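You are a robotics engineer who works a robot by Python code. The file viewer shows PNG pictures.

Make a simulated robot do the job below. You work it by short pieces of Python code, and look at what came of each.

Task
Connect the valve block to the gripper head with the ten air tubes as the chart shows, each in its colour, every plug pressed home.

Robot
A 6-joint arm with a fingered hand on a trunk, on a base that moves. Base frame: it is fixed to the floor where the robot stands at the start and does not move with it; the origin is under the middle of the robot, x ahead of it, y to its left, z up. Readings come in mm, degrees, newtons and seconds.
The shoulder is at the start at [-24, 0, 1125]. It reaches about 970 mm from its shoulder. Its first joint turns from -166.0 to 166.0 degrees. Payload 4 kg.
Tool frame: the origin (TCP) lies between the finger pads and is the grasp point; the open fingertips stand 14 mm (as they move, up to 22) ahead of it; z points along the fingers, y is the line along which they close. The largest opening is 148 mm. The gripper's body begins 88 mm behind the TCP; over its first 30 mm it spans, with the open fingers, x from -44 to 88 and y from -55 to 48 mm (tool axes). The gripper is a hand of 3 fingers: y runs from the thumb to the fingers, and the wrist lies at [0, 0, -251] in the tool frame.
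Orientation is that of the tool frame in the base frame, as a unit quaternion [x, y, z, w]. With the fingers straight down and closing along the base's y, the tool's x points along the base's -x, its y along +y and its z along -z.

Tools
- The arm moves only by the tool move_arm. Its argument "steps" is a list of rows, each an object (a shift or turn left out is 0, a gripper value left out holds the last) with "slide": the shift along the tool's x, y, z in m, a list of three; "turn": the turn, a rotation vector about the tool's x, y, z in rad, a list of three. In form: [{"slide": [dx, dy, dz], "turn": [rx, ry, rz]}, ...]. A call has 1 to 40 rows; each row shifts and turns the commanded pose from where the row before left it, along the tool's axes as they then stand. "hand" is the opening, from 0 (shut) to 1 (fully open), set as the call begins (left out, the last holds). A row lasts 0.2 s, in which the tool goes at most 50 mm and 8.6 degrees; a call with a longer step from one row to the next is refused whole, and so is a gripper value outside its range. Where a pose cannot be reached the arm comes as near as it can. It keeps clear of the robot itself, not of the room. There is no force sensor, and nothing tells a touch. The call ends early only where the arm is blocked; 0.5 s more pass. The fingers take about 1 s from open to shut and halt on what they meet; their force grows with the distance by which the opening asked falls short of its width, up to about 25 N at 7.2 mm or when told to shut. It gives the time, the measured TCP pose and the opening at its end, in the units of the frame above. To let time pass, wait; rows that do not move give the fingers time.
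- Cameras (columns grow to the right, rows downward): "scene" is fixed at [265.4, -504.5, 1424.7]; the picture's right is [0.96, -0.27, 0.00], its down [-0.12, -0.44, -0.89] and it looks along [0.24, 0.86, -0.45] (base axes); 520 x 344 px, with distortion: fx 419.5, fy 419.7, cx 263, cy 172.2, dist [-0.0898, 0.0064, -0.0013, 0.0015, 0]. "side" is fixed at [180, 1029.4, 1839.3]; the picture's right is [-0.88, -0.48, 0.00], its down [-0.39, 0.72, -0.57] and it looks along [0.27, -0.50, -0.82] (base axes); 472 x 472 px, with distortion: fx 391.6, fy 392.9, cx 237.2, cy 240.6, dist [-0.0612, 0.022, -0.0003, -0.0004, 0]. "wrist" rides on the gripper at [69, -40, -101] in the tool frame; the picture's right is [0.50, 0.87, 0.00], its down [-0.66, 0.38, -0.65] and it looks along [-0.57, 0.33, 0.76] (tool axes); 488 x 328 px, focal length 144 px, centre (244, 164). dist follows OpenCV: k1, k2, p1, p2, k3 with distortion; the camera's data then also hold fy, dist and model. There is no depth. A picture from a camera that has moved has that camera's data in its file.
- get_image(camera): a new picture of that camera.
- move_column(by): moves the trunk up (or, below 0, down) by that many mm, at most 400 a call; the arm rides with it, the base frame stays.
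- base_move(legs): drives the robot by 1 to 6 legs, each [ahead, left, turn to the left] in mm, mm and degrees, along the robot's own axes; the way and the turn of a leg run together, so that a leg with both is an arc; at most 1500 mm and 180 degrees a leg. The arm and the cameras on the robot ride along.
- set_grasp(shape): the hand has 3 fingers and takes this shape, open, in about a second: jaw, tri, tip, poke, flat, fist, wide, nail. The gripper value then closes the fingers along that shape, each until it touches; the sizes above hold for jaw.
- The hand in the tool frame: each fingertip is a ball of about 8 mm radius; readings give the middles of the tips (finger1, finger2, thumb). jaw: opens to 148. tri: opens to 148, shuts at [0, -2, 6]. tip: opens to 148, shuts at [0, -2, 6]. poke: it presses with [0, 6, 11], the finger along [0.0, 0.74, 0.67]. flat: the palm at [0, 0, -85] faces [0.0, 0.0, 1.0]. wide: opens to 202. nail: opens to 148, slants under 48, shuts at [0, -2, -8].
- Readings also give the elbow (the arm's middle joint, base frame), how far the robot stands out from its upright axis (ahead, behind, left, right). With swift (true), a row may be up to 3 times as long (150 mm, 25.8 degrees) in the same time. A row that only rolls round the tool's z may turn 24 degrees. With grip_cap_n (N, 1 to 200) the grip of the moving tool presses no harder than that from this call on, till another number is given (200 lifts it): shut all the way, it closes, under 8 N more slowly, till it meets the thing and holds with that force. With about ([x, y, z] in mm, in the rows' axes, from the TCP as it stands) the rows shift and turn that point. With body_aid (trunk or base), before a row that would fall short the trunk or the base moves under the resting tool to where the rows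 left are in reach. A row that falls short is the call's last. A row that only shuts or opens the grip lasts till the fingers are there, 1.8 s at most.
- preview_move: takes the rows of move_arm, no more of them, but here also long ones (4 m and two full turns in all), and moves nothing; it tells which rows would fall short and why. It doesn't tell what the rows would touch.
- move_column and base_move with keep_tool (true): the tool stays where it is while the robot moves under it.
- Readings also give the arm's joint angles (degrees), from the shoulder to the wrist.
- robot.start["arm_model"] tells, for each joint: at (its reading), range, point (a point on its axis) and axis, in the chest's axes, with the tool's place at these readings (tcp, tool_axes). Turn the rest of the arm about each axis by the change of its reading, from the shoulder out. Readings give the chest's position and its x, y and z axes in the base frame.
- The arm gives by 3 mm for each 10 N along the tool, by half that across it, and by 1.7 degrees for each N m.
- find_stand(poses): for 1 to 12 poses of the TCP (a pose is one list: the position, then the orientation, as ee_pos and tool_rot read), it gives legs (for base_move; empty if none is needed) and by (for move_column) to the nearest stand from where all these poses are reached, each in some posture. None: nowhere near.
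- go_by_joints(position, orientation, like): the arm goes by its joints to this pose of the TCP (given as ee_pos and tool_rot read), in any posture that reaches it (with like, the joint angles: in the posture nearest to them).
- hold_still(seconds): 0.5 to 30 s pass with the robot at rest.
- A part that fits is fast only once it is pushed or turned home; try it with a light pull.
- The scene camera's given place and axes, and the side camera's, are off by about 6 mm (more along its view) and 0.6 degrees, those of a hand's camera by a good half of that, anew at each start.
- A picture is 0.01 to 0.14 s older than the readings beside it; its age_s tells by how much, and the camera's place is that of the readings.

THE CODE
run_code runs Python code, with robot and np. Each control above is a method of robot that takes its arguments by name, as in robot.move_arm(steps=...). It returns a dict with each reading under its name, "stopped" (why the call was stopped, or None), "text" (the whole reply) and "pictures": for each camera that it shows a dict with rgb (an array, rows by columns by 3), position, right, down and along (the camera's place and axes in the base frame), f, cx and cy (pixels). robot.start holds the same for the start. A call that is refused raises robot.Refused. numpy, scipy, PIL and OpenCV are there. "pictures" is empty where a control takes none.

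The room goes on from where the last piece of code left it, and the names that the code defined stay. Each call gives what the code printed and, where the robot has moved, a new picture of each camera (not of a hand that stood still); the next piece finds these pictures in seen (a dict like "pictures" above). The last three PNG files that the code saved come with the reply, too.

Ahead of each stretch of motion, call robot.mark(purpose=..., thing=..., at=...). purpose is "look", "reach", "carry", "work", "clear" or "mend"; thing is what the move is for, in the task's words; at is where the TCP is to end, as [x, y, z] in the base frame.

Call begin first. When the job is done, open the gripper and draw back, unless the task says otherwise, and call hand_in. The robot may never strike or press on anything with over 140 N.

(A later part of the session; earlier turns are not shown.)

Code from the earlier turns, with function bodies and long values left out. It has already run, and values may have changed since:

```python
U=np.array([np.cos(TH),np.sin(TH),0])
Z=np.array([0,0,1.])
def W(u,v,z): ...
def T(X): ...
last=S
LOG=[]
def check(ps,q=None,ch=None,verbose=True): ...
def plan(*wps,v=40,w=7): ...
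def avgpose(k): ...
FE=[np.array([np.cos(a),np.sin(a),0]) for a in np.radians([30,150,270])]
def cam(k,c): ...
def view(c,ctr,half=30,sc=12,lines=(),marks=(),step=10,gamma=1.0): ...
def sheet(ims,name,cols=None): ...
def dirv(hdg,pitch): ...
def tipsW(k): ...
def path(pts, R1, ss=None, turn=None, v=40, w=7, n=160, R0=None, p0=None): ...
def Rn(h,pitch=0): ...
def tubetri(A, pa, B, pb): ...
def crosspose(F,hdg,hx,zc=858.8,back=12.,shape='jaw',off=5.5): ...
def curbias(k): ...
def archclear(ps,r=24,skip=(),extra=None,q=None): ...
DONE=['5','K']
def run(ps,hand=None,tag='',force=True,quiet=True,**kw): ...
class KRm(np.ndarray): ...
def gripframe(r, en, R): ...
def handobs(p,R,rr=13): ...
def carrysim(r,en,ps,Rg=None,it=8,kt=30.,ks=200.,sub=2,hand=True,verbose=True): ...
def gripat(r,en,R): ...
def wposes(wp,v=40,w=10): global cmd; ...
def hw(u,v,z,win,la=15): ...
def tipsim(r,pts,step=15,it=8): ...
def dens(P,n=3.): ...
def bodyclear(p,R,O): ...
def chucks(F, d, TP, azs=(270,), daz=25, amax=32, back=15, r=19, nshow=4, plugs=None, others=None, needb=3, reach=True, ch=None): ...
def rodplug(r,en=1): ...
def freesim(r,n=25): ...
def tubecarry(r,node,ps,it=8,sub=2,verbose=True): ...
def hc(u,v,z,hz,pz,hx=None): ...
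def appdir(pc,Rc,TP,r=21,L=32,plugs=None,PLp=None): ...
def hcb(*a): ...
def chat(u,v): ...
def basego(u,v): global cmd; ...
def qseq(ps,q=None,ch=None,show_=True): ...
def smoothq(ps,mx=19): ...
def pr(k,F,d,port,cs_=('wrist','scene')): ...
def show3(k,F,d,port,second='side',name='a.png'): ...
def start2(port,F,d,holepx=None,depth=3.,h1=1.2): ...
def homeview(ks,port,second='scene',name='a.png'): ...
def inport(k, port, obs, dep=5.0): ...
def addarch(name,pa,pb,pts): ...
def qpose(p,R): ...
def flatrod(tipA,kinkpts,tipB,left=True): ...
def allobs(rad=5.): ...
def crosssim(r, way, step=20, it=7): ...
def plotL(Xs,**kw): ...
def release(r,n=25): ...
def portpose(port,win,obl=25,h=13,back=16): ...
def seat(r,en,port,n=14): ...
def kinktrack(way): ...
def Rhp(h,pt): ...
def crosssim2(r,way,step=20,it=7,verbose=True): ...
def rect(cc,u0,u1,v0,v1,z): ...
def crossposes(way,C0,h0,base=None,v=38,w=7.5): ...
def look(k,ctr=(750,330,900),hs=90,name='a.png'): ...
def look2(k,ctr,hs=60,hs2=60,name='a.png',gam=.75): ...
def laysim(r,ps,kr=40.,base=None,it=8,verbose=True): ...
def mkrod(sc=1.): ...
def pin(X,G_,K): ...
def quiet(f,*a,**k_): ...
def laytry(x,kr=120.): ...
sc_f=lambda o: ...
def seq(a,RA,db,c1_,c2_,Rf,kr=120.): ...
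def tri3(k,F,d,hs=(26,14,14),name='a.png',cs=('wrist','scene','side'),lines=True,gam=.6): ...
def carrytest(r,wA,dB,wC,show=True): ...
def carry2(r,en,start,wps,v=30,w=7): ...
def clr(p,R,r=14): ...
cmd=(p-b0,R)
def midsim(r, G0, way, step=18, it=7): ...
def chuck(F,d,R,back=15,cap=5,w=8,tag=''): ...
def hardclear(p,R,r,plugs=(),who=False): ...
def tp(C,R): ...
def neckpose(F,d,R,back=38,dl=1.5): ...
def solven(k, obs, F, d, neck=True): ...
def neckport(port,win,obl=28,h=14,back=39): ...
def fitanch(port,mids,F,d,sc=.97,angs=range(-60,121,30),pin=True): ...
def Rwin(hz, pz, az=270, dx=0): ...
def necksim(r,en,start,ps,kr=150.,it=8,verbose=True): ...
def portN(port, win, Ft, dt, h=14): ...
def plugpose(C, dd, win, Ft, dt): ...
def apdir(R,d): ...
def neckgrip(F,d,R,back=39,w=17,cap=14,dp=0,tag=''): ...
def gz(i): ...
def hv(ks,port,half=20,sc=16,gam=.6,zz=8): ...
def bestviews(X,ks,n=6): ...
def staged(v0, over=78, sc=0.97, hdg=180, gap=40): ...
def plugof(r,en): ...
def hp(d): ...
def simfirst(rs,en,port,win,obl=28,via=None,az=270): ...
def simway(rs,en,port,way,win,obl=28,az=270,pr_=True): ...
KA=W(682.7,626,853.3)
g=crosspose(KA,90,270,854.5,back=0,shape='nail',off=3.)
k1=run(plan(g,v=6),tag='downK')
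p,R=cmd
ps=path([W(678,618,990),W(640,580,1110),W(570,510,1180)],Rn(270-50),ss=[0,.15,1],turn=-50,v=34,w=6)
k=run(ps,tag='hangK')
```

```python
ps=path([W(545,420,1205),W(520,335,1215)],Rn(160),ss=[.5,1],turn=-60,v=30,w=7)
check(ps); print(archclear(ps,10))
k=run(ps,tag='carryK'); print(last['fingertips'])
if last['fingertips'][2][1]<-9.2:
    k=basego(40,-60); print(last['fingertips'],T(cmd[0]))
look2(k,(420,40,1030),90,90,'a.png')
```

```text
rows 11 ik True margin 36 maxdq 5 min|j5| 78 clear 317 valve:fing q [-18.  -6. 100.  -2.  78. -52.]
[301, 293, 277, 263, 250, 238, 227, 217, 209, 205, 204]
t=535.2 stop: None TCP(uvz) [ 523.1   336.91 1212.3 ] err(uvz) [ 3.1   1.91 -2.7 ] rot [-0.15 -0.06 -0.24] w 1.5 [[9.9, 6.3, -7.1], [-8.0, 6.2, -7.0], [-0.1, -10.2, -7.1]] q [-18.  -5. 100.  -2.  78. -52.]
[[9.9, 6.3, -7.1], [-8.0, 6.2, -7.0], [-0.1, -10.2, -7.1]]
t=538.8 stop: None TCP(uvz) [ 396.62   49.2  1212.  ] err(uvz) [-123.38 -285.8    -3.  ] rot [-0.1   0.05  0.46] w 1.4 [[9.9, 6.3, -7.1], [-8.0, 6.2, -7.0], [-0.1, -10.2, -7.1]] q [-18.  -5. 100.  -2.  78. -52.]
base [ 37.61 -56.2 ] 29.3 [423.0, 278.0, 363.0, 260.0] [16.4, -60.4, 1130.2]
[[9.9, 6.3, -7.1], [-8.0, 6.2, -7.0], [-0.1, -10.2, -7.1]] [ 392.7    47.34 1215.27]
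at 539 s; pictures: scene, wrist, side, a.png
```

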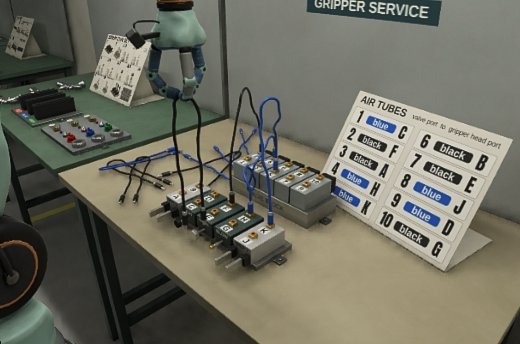

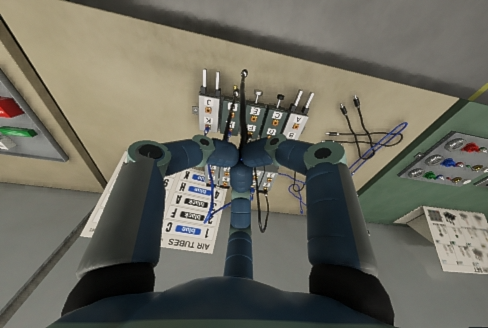

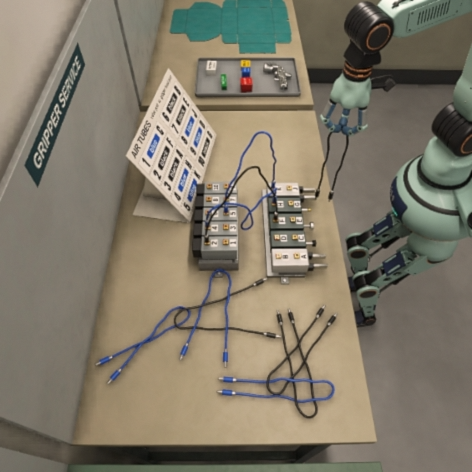

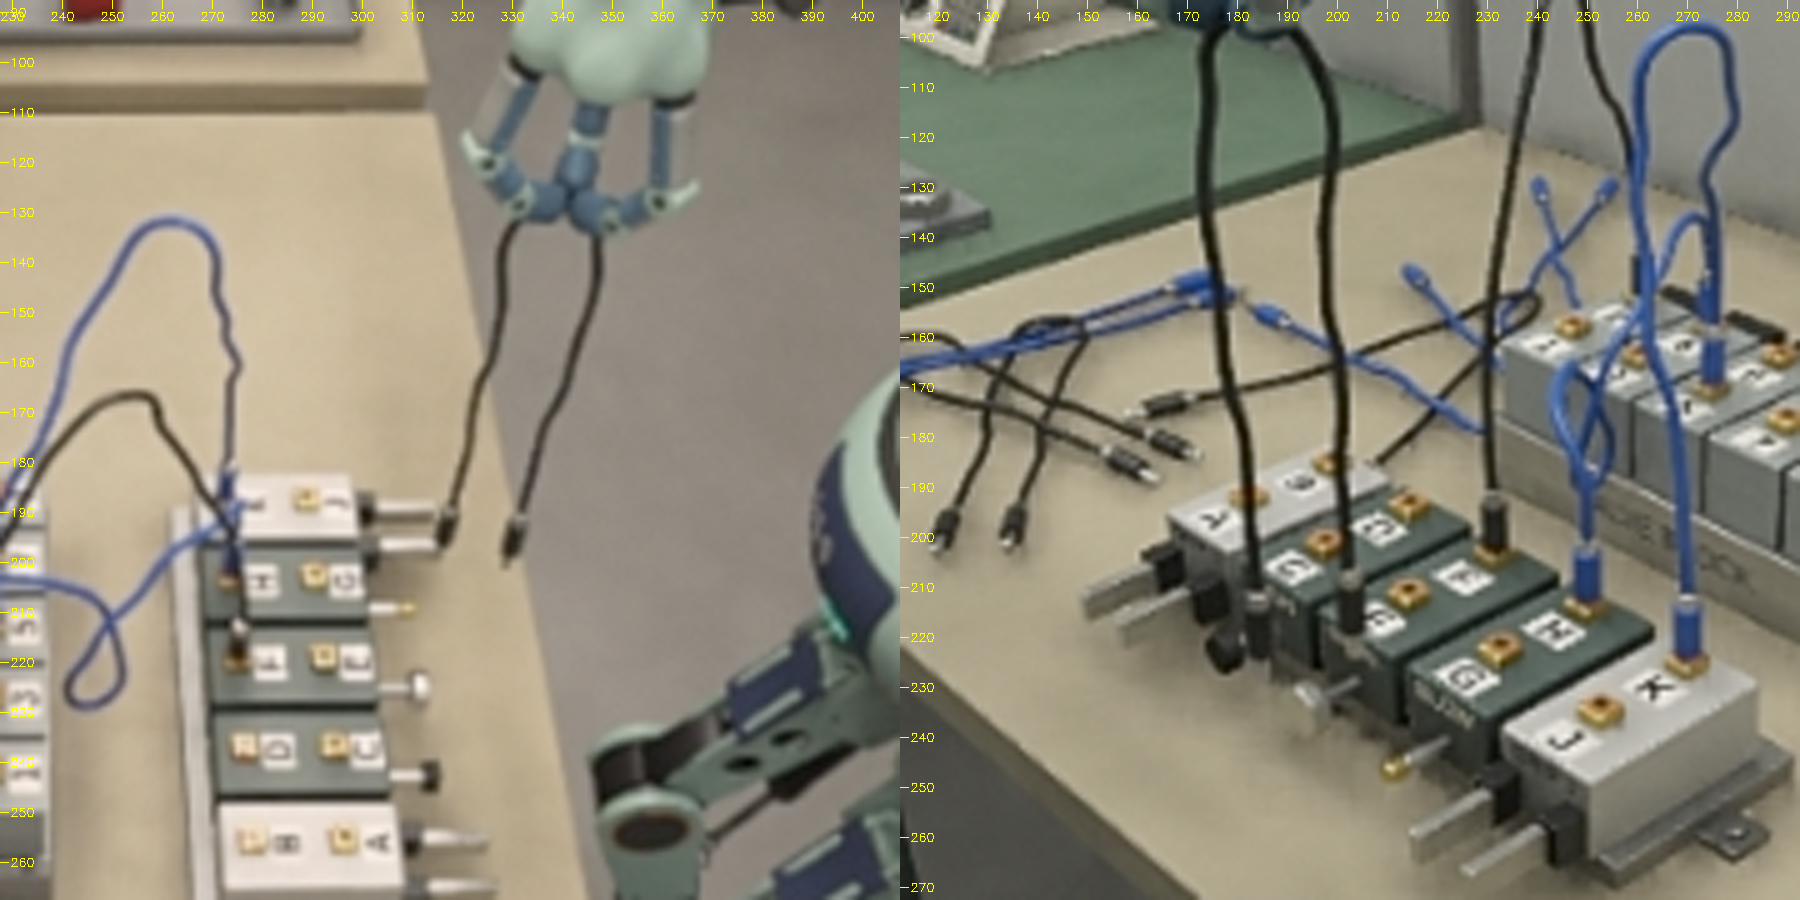

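```python
BI=curbias(k)
pts=[(345,-70,1200),(305,-135,1150),(303,-140,1075),(345,-140,1035),(430,-140,1010),(490,-140,950),(520,-140,895),(534,-140,860)]
ps=path([W(*q)-BI-Z*8 for q in pts],Rn(90),ss=[.5,.9,1,1,1,1,1,1],turn=-70,v=30,w=7)
print(len(ps)); check(ps); print(archclear(ps,10)); qseq(ps)
k=run(ps,tag='layK'); print(last['fingertips'])
look2(k,(380,-140,860),60,90,'a.png')
```

```text
25
rows 25 ik True margin 13 maxdq 5 min|j5| 35 clear 21 table:fing q [  9.  37. 100.   2.  35. -11.]
[148, 155, 166, 182, 199, 218, 238, 246, 253, 254, 245, 237, 223, 198, 172, 146, 122, 100, 82, 68, 58, 54, 47, 40, 37]
j3 [102, 105, 107, 110, 112, 115, 117, 120, 122, 126, 129, 132, 134, 132, 129, 124, 120, 116, 112, 110, 107, 104, 102, 100, 100]
j4 [-2, -2, -1, -1, 0, 0, 1, 2, 2, 2, 3, 3, 3, 3, 3, 2, 2, 2, 2, 2, 2, 2, 2, 2, 2]
j5 [78, 77, 77, 76, 75, 74, 73, 71, 69, 65, 60, 55, 49, 46, 45, 45, 45, 45, 44, 42, 40, 39, 37, 36, 35]
j6 [-50, -48, -45, -42, -39, -36, -34, -31, -28, -24, -21, -19, -19, -17, -16, -15, -14, -13, -12, -12, -11, -11, -11, -11, -11]
t=545.7 stop: None TCP(uvz) [ 534.56 -140.02  851.1 ] err(uvz) [ 4.42  1.1  -4.59] rot [-0.04 -0.16  0.03] w 1.0 [[9.2, 4.7, -6.5], [-7.2, 6.0, -6.9], [-0.1, -10.2, -7.1]] q [  9.  38.  99.   2.  36. -10.]
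[[9.2, 4.7, -6.5], [-7.2, 6.0, -6.9], [-0.1, -10.2, -7.1]]
at 546 s; pictures: scene, wrist, side, a.png
```

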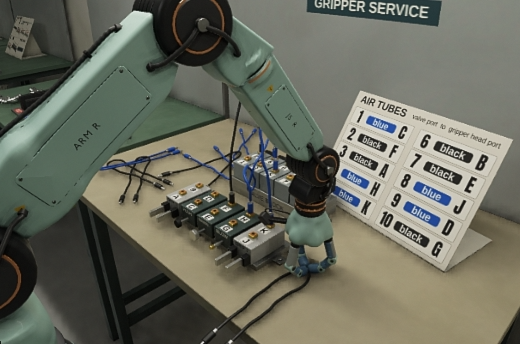

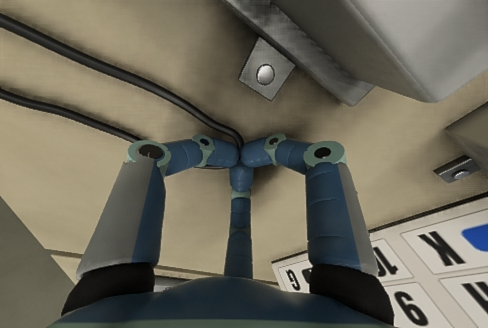

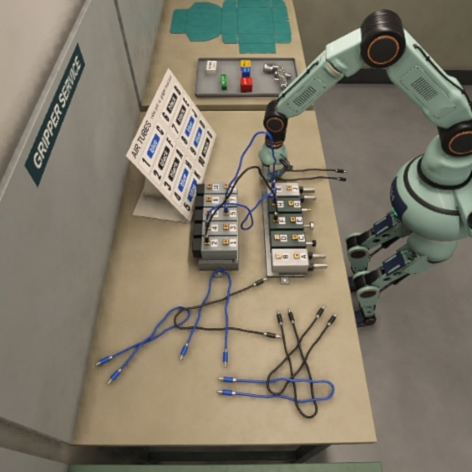

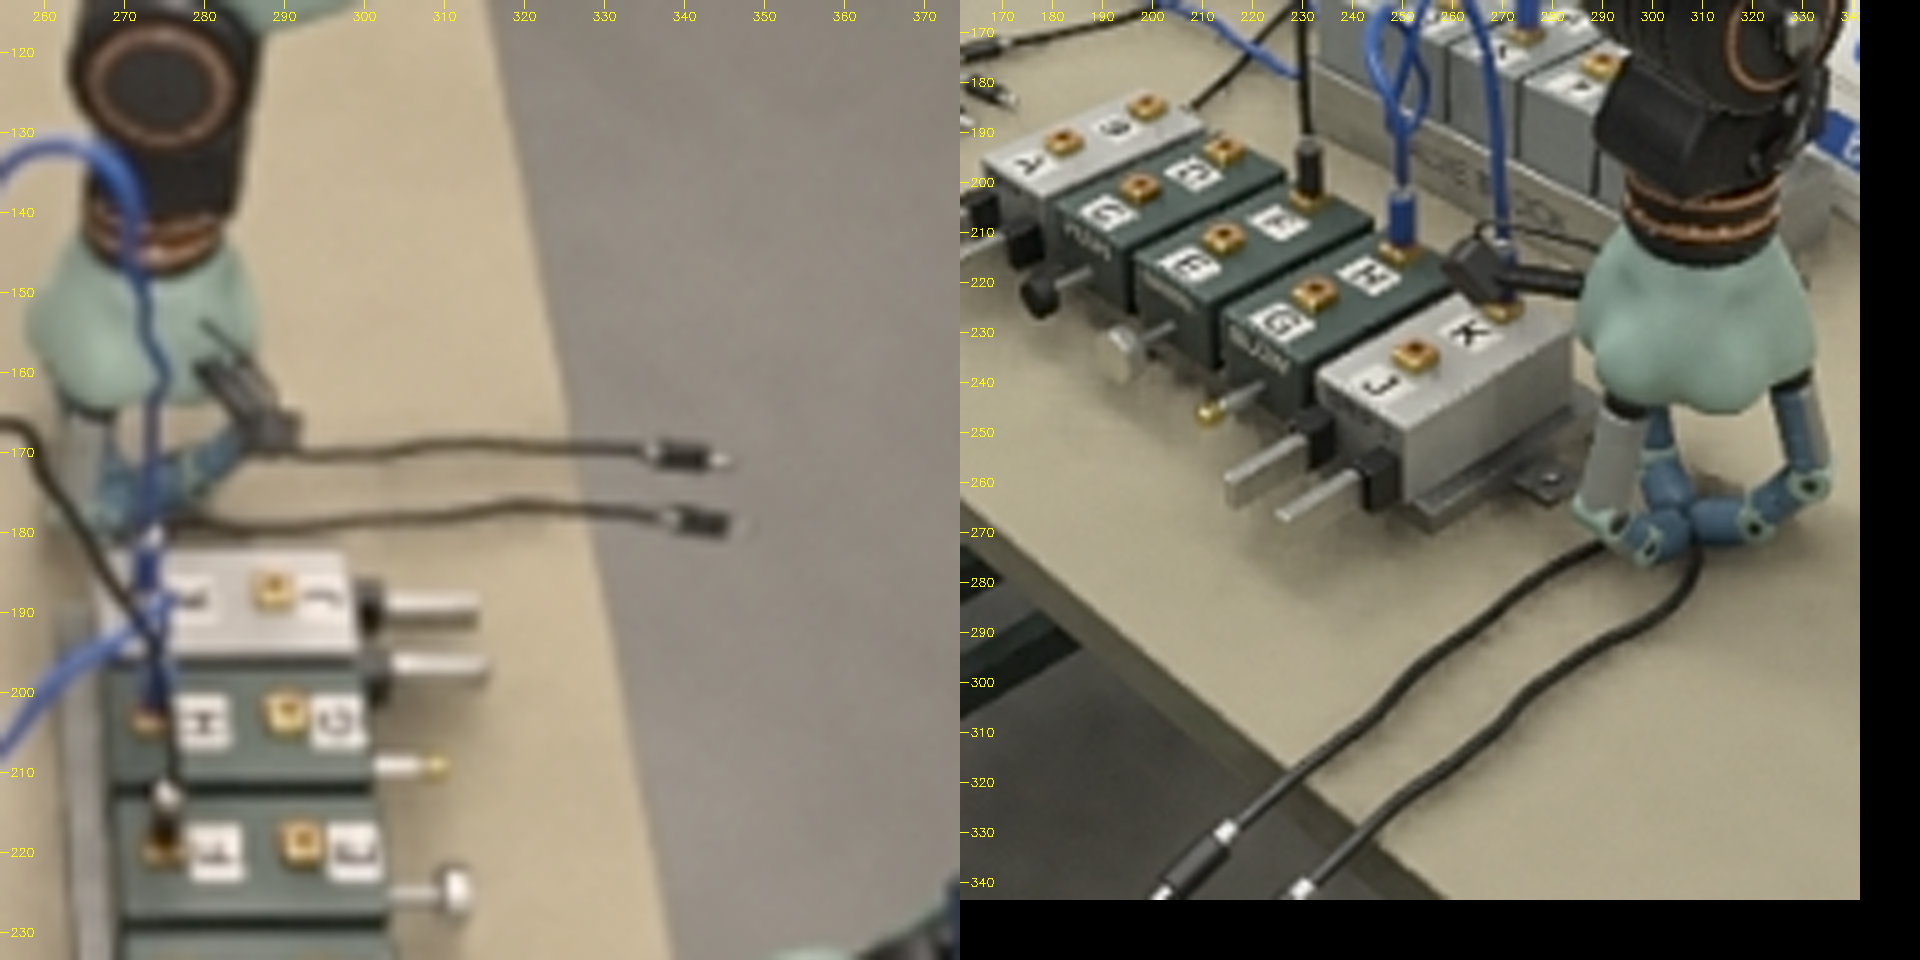

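```python
cs_,cd_=cam(k,'scene'),cam(k,'side')
def tri2(obs):
    A=np.zeros((3,3)); b=np.zeros(3)
    for c_,px in obs: r=c_.ray(np.array(px,float)); r=r/np.linalg.norm(r); M=np.eye(3)-np.outer(r,r); A+=M; b+=M@c_.p
    X=np.linalg.solve(A,b); print(T(X).round(1),[np.round(c_.proj(X)-px,1).tolist() for c_,px in obs]); return X
sheet([view(cs_,(222,322),22,20,step=5),view(cd_,(335,175),22,20,step=5)],'a.png',2)
a=tri2([(cs_,(214.8,329.8)),(cd_,(338.2,178.2))]); b=tri2([(cs_,(202,342.2)),(cd_,(345.8,179.2))]); print(hp((b-a)/np.linalg.norm(b-a)),np.linalg.norm(b-a))
a=tri2([(cs_,(230,341.5)),(cd_,(336,169.8))])
print(T(cs_.onz(np.array((240,327.)),850.3)),T(cs_.onz(np.array((255,340.)),850.3)),T(cd_.onz(np.array((327.5,176.)),850.3)))
for mp in (.04,.06,.08,.1):
    o=[]
    for ov in (60,70,80,90):
        r=mkrod(.97); r.W[[0,-1]]=mp*.4; r.W[[1,-2]]=mp*.6+2e-3
        xs=np.r_[0,np.cumsum(r.L)]; xs=np.minimum(np.minimum(xs,xs[-1]-xs),277); o.append(round(float((r.W*(xs-ov)).sum()),1))
    print(mp,o)
```

```text
[ 297.4 -131.3  848. ] [[-0.3, 0.1], [-0.2, -0.1]]
[ 268.1 -132.6  841.1] [[0.1, -0.0], [0.0, 0.0]]
(183, -13) 30.131749717242435
[ 299.  -170.6  849.2] [[-0.3, 0.1], [-0.1, -0.1]]
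[ 332.8  -159.41  850.3 ] [ 331.51 -199.09  850.3 ] [ 333.73 -139.37  850.3 ]
0.04 [8.2, 6.4, 4.6, 2.8]
0.06 [6.9, 4.7, 2.5, 0.3]
0.08 [5.6, 3.0, 0.4, -2.3]
0.1 [4.3, 1.3, -1.8, -4.8]
at 546 s; pictures: a.png
```

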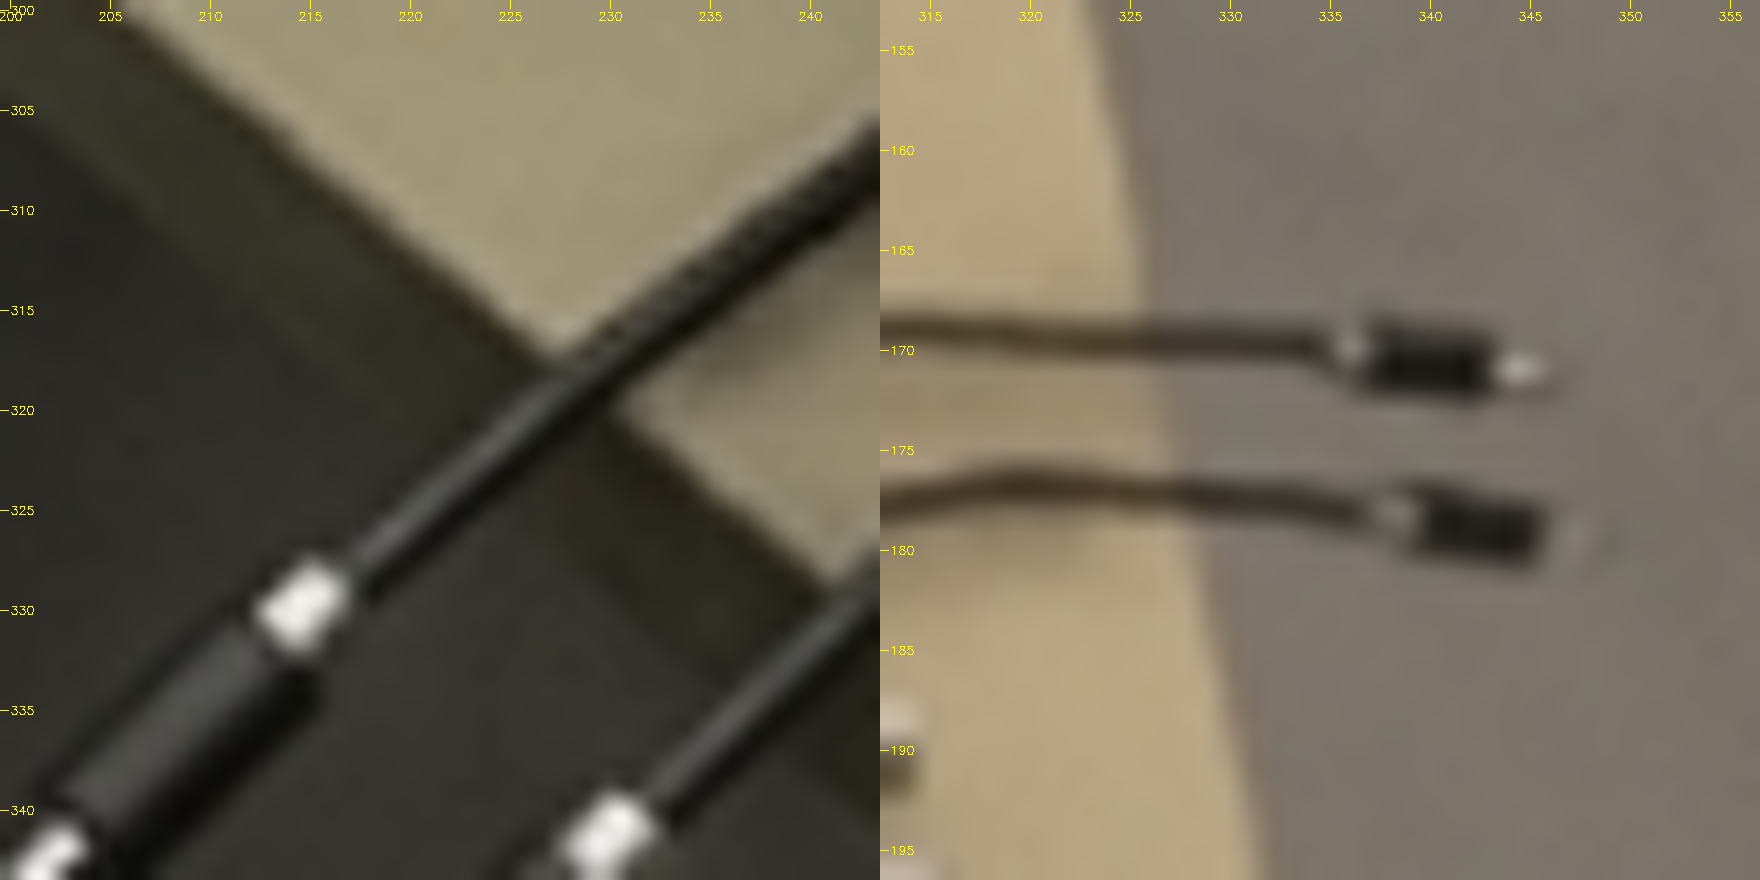

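```python
robot.mark(purpose='clear',thing='let go of the black tube at the table edge',at=[float(x) for x in cmd[0]+Z*90])
k0=k
k=run([cmd]*3,hand=22/148,tag='loosenK',grip_cap_n=14); print(last['fingertips'])
sheet([view(cam(kk,'scene'),(255,300),60,8,step=10) for kk in (k0,k)],'a.png',2)
sheet([view(cam(kk,'wrist'),(200,130),80,6,step=10) for kk in (k0,k)],'b.png',2)
```

```text
t=547.1 stop: None TCP(uvz) [ 534.39 -139.92  851.2 ] err(uvz) [ 4.24  1.2  -4.49] rot [-0.04 -0.16  0.03] w 21.3 [[16.9, 8.6, -7.8], [-16.1, 10.3, -8.1], [0.5, -19.4, -8.4]] q [  9.  38.  99.   2.  36. -10.]
[[16.9, 8.6, -7.8], [-16.1, 10.3, -8.1], [0.5, -19.4, -8.4]]
at 547 s; pictures: scene, wrist, side, a.png, b.png
```

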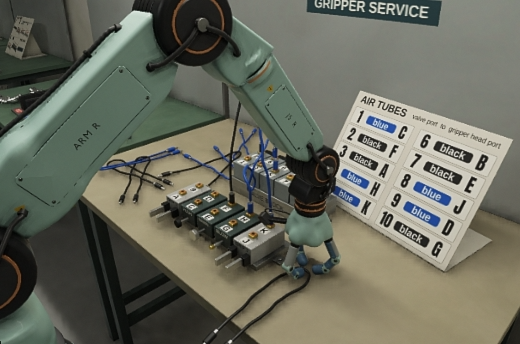

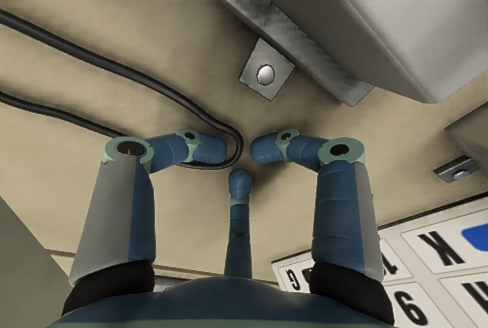

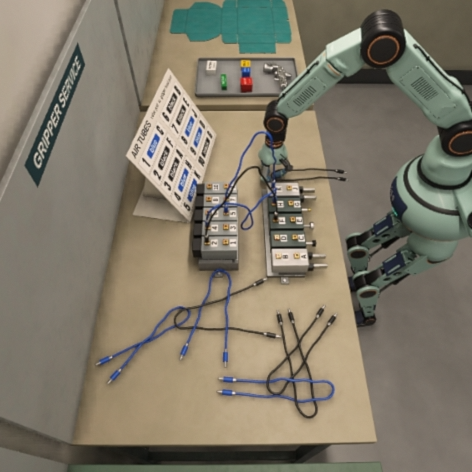

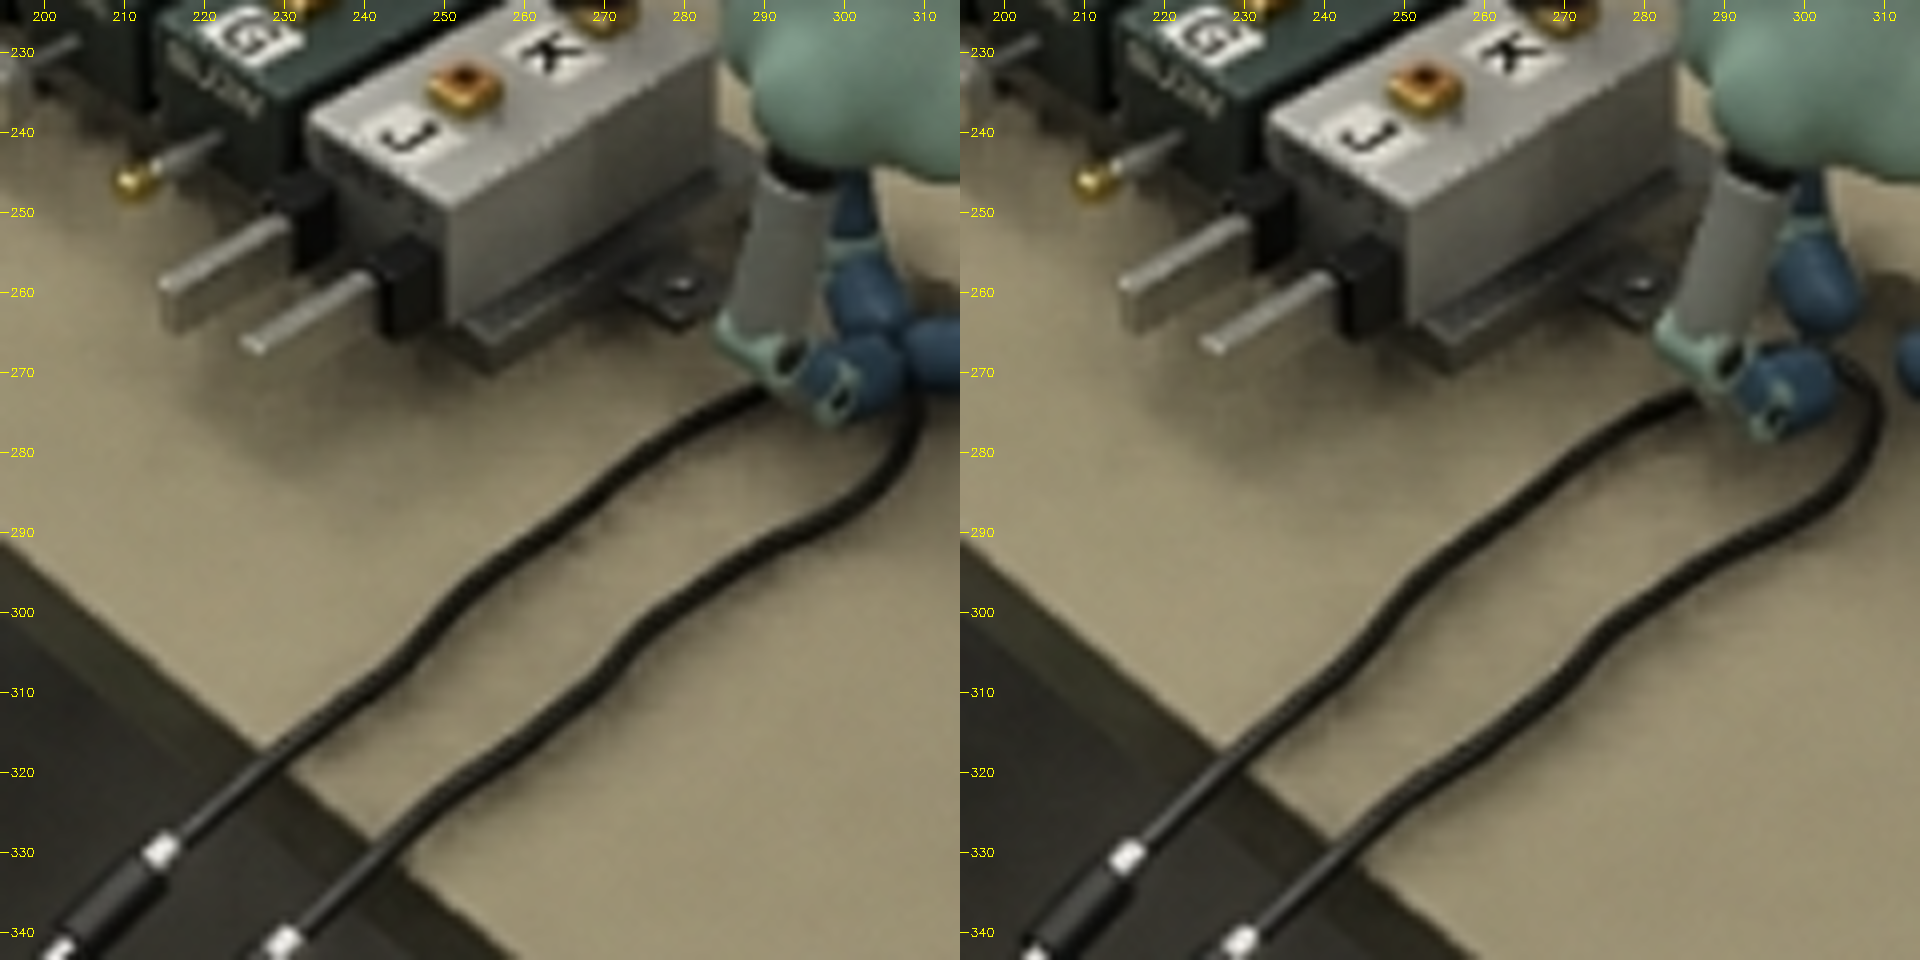

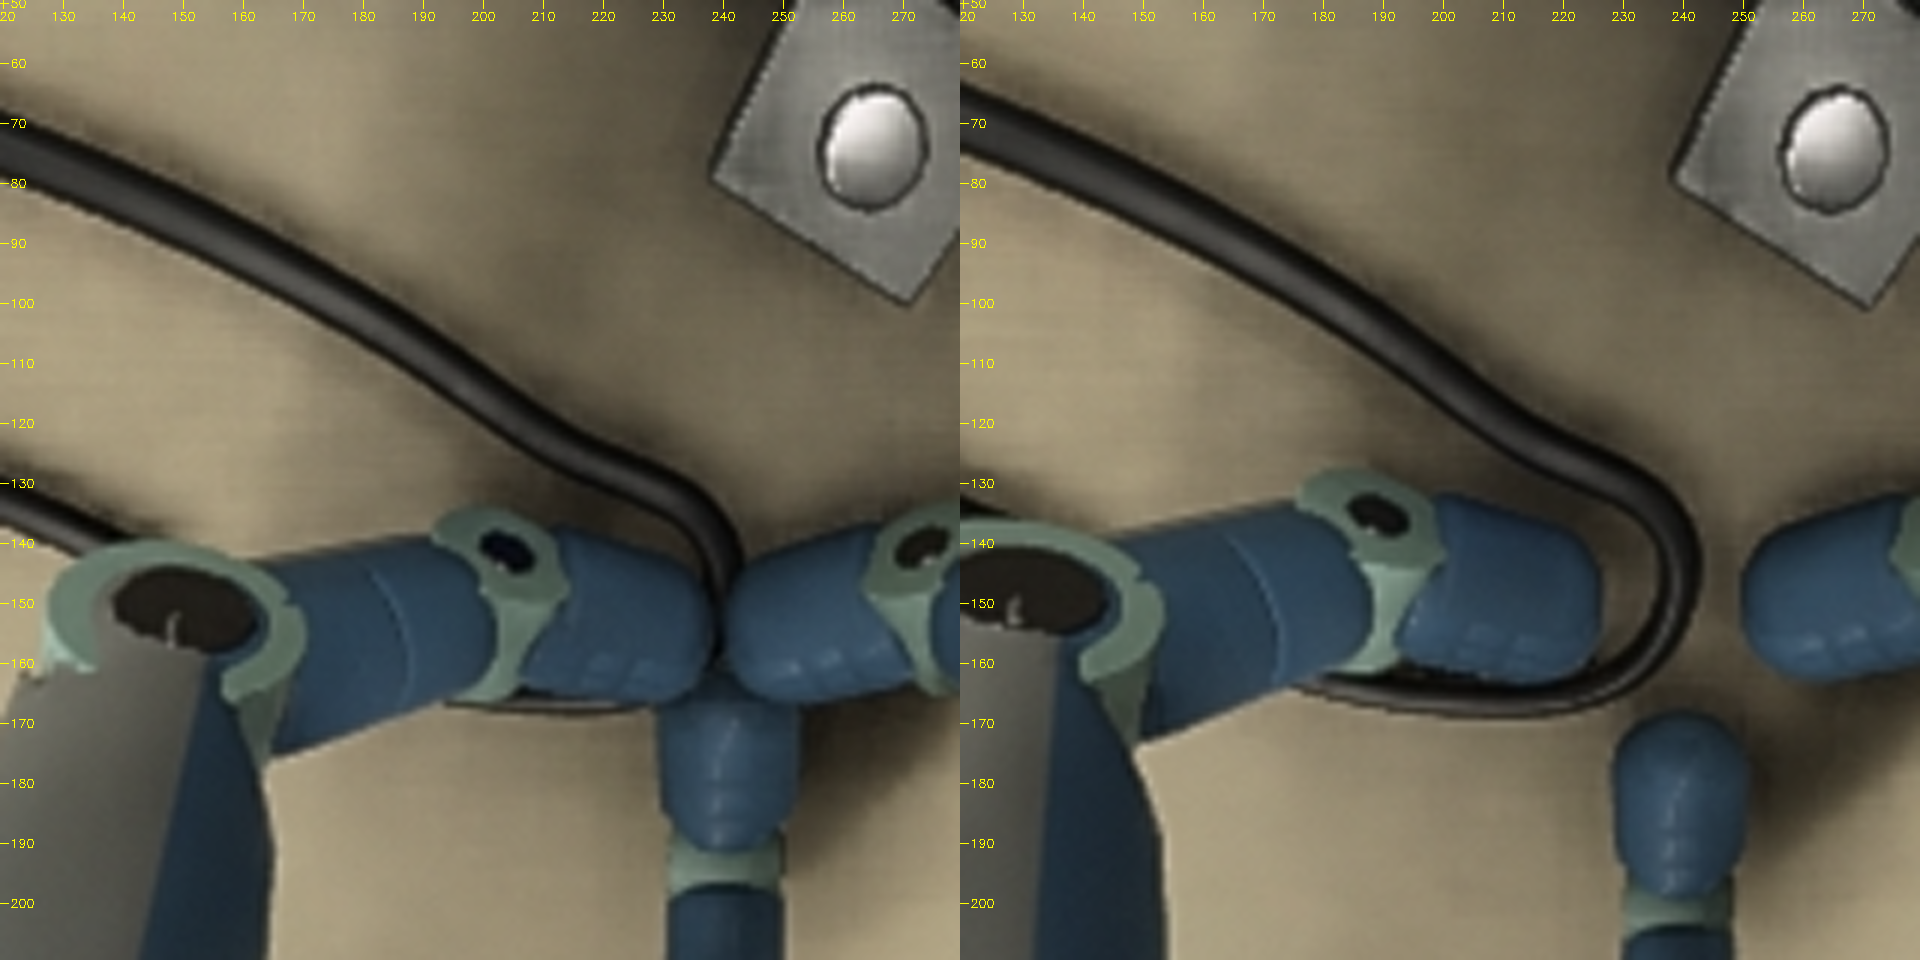

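```python
a=tri2([(cam(k,'scene'),(215.5,330.4)),(cd_,(338.0,178.4))])
d=dirv(182,-14); F=a+27.8*d; print(T(F))
for pz in (-48,-54,-60,-66):
    R=Rwin(182,pz,270); o=[]
    for back in (38,40,42):
        p,_=neckpose(F,d,R,back=back,dl=0); o.append((hardclear(p,R,16.5,DONE,True),round(hardclear(p,R,8,DONE),1)))
    q=tipsq=p+np.array([e*16.5+6*Z for e in FE])@R.T-F; ax=q@d
    print(pz,o,np.linalg.norm(q-np.outer(ax,d),axis=1).round(1),ax.round(1))
for i in (203,204,205): print(LOG[i]['tag'],LOG[i]['r']['fingertips'],hp(avgpose(i)[1][:,2]))
```

```text
[ 298.  -131.9  846.5] [[-0.5, 0.2], [-0.2, -0.1]]
[ 270.99 -132.88  839.78]
-48 [((-6.2, 'table', 'f1.7'), np.float64(-3.3)), ((-7.2, 'table', 'f1.6'), np.float64(-3.2)), ((-7.6, 'table', 'f1.6'), np.float64(-3.7))] [15.8 15.8 13.7] [-46.6 -46.6 -32.8]
-54 [((-4.2, 'table', 'f1.6'), np.float64(-0.6)), ((-5.1, 'table', 'f1.6'), np.float64(-0.9)), ((-5.4, 'table', 'f1.5'), np.float64(-1.7))] [15.6 15.6 12.6] [-47.3 -47.3 -31.4]
-60 [((-2.2, 'table', 'f1.6'), np.float64(2.0)), ((-2.8, 'table', 'f1.6'), np.float64(1.1)), ((-3.6, 'table', 'f1.5'), np.float64(0.4))] [15.4 15.4 11.5] [-47.9 -47.9 -30.1]
-66 [((0.1, 'table', 'f1.6'), np.float64(4.1)), ((-0.8, 'table', 'f1.5'), np.float64(3.2)), ((-1.6, 'table', 'f1.5'), np.float64(2.4))] [15.2 15.2 10.2] [-48.5 -48.5 -29. ]
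hoverNeck [[18.2, 10.7, 5.5], [-18.1, 10.9, 6.6], [-0.2, -20.3, 6.2]] (268, -47)
ontoNeck [[13.3, 7.9, 5.7], [-14.5, 7.5, 6.2], [-0.2, -17.3, 6.5]] (268, -47)
shutNeck [[7.8, 1.4, 9.1], [-9.4, 3.2, 8.1], [-0.3, -8.2, 5.4]] (268, -47)
at 547 s; pictures: none, as the robot has not moved
```

```python
p,R=cmd; k0=k
k=run([(p-U*t,R) for t in (4,9,13,15)],tag='nudgeK')
sheet([view(cam(kk,'scene'),(255,300),60,8,step=10) for kk in (k0,k)],'a.png',2)
sheet([view(cam(k,'wrist'),(200,130),80,6,step=10),view(cam(k,'side'),(335,175),22,20,step=5)],'b.png',2)
```

```text
t=548.2 stop: None TCP(uvz) [ 520.41 -139.3   850.8 ] err(uvz) [ 5.26  1.82 -4.89] rot [-0.04 -0.16  0.03] w 21.4 [[16.9, 8.6, -7.8], [-16.1, 10.3, -8.1], [0.5, -19.4, -8.4]] q [  9.  36. 102.   2.  34. -11.]
at 548 s; pictures: scene, wrist, side, a.png, b.png
```

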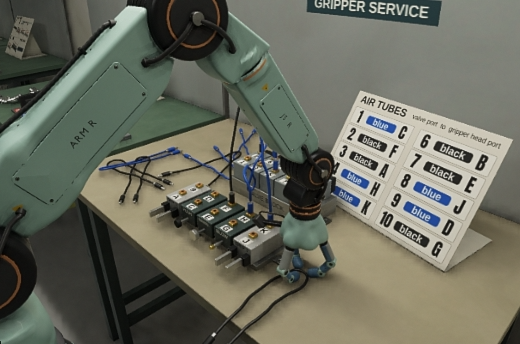

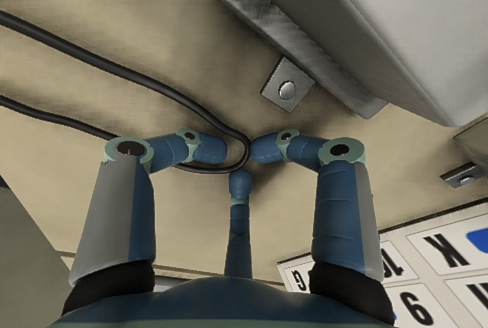

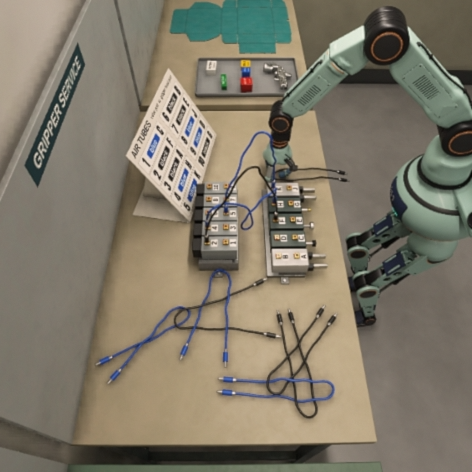

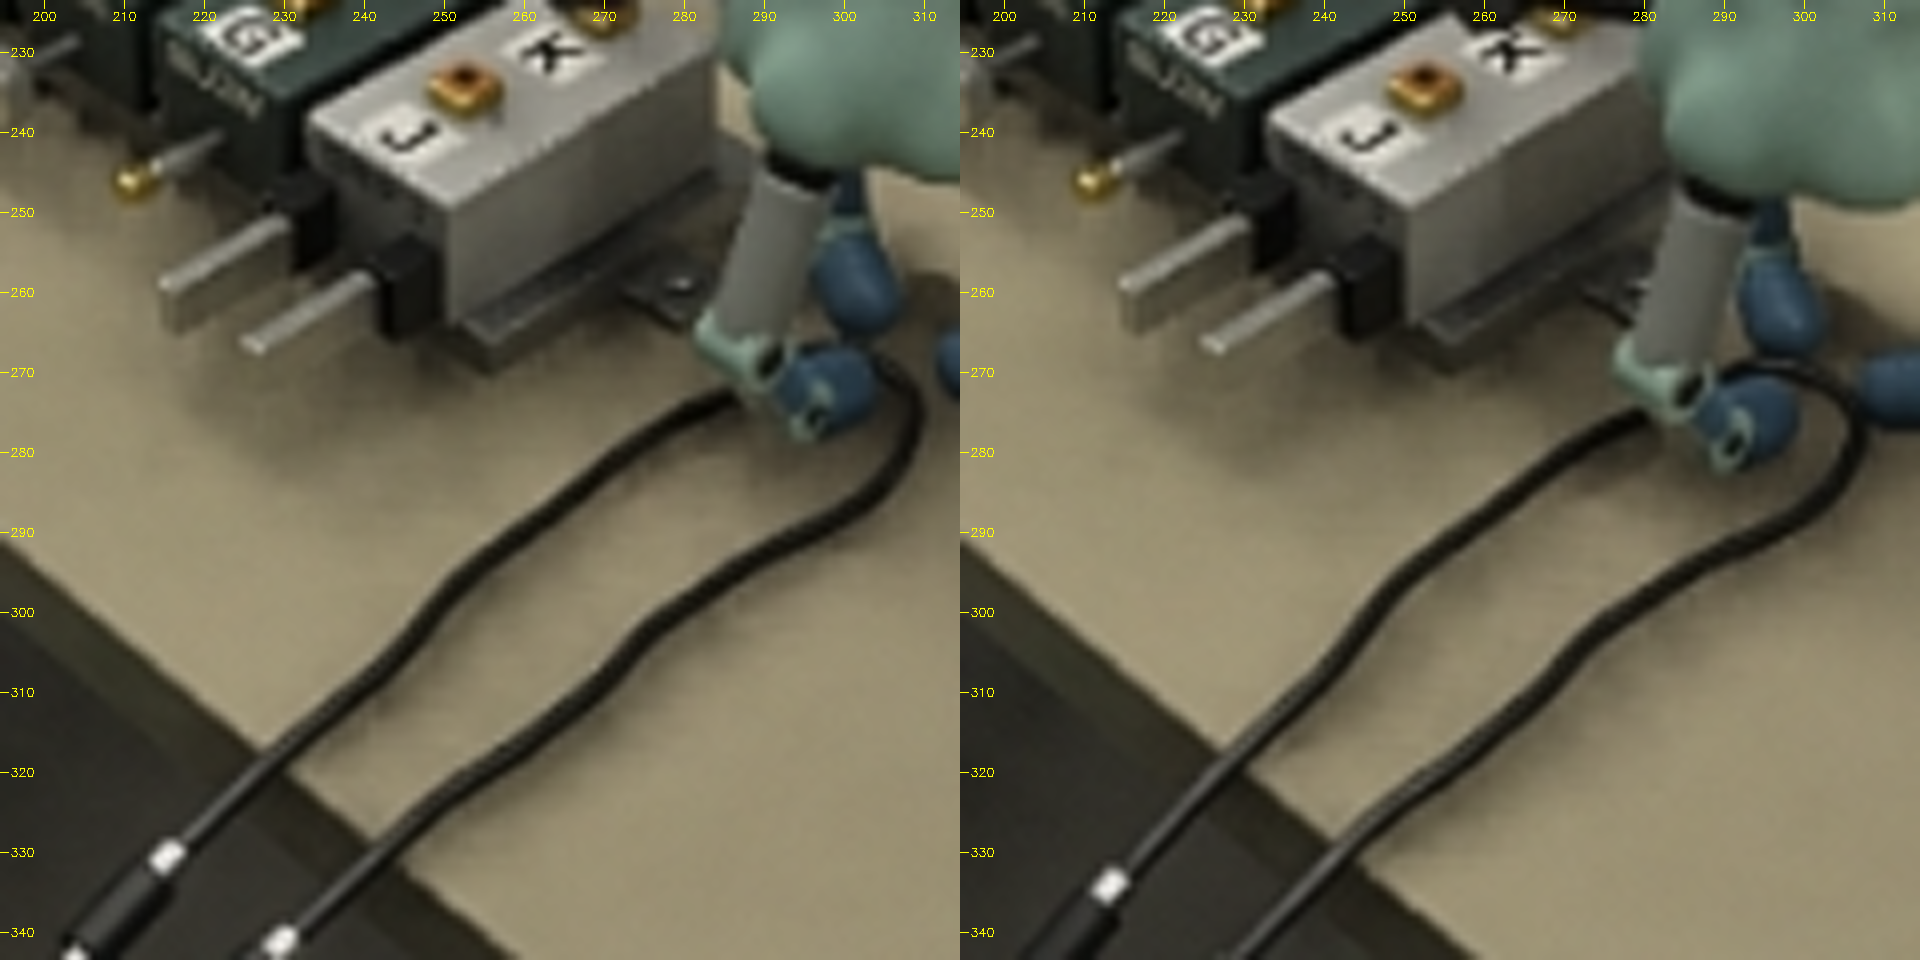

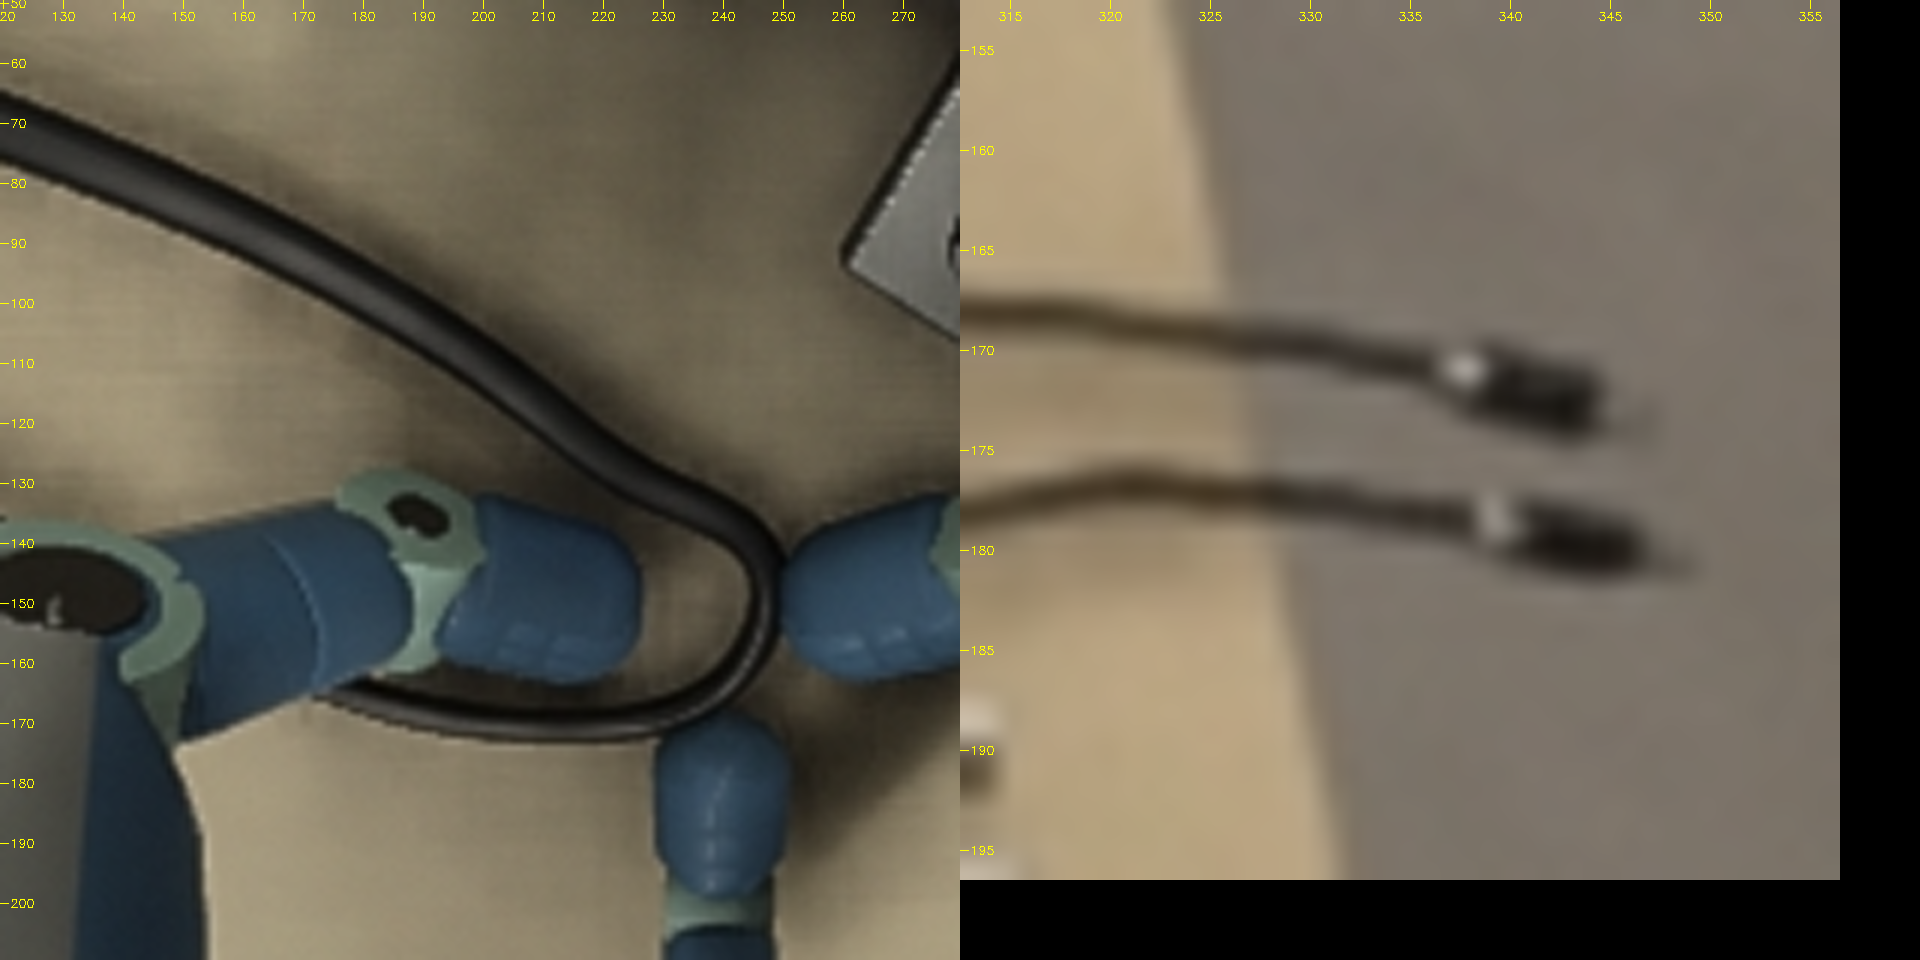

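```python
cs_,cd_,cw_=cam(k,'scene'),cam(k,'side'),cam(k,'wrist')
a=tri2([(cs_,(213.2,334.2)),(cd_,(339.4,178.6))])
def onray(c_,px,X0,dist,far=False):
    r=c_.ray(np.array(px,float)); r=r/np.linalg.norm(r); t=np.arange(600,1800,.2); P=c_.p+t[:,None]*r; return P
# plug direction from the side view with the heading kept at 182
for pz in (-14,-17,-20,-23,-26): print(pz,cd_.proj(a+dirv(182,pz)*41.8).round(1),cs_.proj(a+dirv(182,pz)*14).round(1))
L=[(300,269.5),(305,273),(307,278),(305,283.5),(300,287.8),(290,292.8),(276,302)]
Xk=tubetri(cw_,[(246.5,150),(244,160),(235,168),(215,171),(190,168)],cs_,[(285,272),(292,269.5),(297,269)]+L)
Xk=tubetri(cw_,[(230,131),(200,110),(160,86),(125,72)],cs_,[(292,269.5),(280,276),(272,281),(260,290.5),(250,299),(243,307.5)])
Xk=tubetri(cam(k0,'wrist'),[(240,145),(237,160),(225,166),(205,167)],cam(k0,'scene'),[(290,269),(300,267.5),(305,269.5),(308.5,274),(308,279),(304,284.5),(296,289),(286,294)])
```

```text
[ 291.6 -133.7  843.4] [[-0.3, 0.1], [-0.1, -0.1]]
-14 [350.  180.2] [207.2 340. ]
-17 [349.7 180.6] [207.3 340.2]
-20 [349.3 181. ] [207.4 340.4]
-23 [349.  181.4] [207.6 340.6]
-26 [348.6 181.8] [207.7 340.7]
(246.5, 150) [ 531. -146.  828.] 0.1
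(244, 160) [ 527. -145.  847.] 0.1
(235, 168) [ 521. -150.  856.] 0.7
(215, 171) [ 504. -146.  872.] 0.1
(190, 168) [ 488. -171.  855.] 0.1
(230, 131) [ 502. -122.  855.] 0.1
(200, 110) [ 479. -119.  854.] 0.0
(160, 86) [ 454. -117.  853.] 0.2
(125, 72) [ 436. -119.  854.] 0.1
(240, 145) [ 529. -129.  853.] 0.0
(237, 160) [ 534. -143.  854.] 1.6
(225, 166) [ 526. -148.  861.] 1.2
(205, 167) [ 514. -164.  854.] 0.1
at 548 s; pictures: none, as the robot has not moved
```

```python
p,R=cmd; k0=k
k=run([(p+U*t,R) for t in (3,6,6)],tag='easeK')
sheet([view(cam(kk,'scene'),(255,300),60,8,step=10) for kk in (k0,k)],'a.png',2)
sheet([view(cam(k,'wrist'),(200,130),80,6,step=10),view(cam(k,'side'),(335,175),22,20,step=5)],'b.png',2)
```

```text
t=548.9 stop: None TCP(uvz) [ 526.63 -139.24  851.4 ] err(uvz) [ 5.48  1.88 -4.29] rot [-0.04 -0.16  0.03] w 21.4 [[16.9, 8.6, -7.8], [-16.1, 10.3, -8.1], [0.5, -19.4, -8.4]] q [  9.  37. 101.   2.  34. -11.]
at 549 s; pictures: scene, wrist, side, a.png, b.png
```

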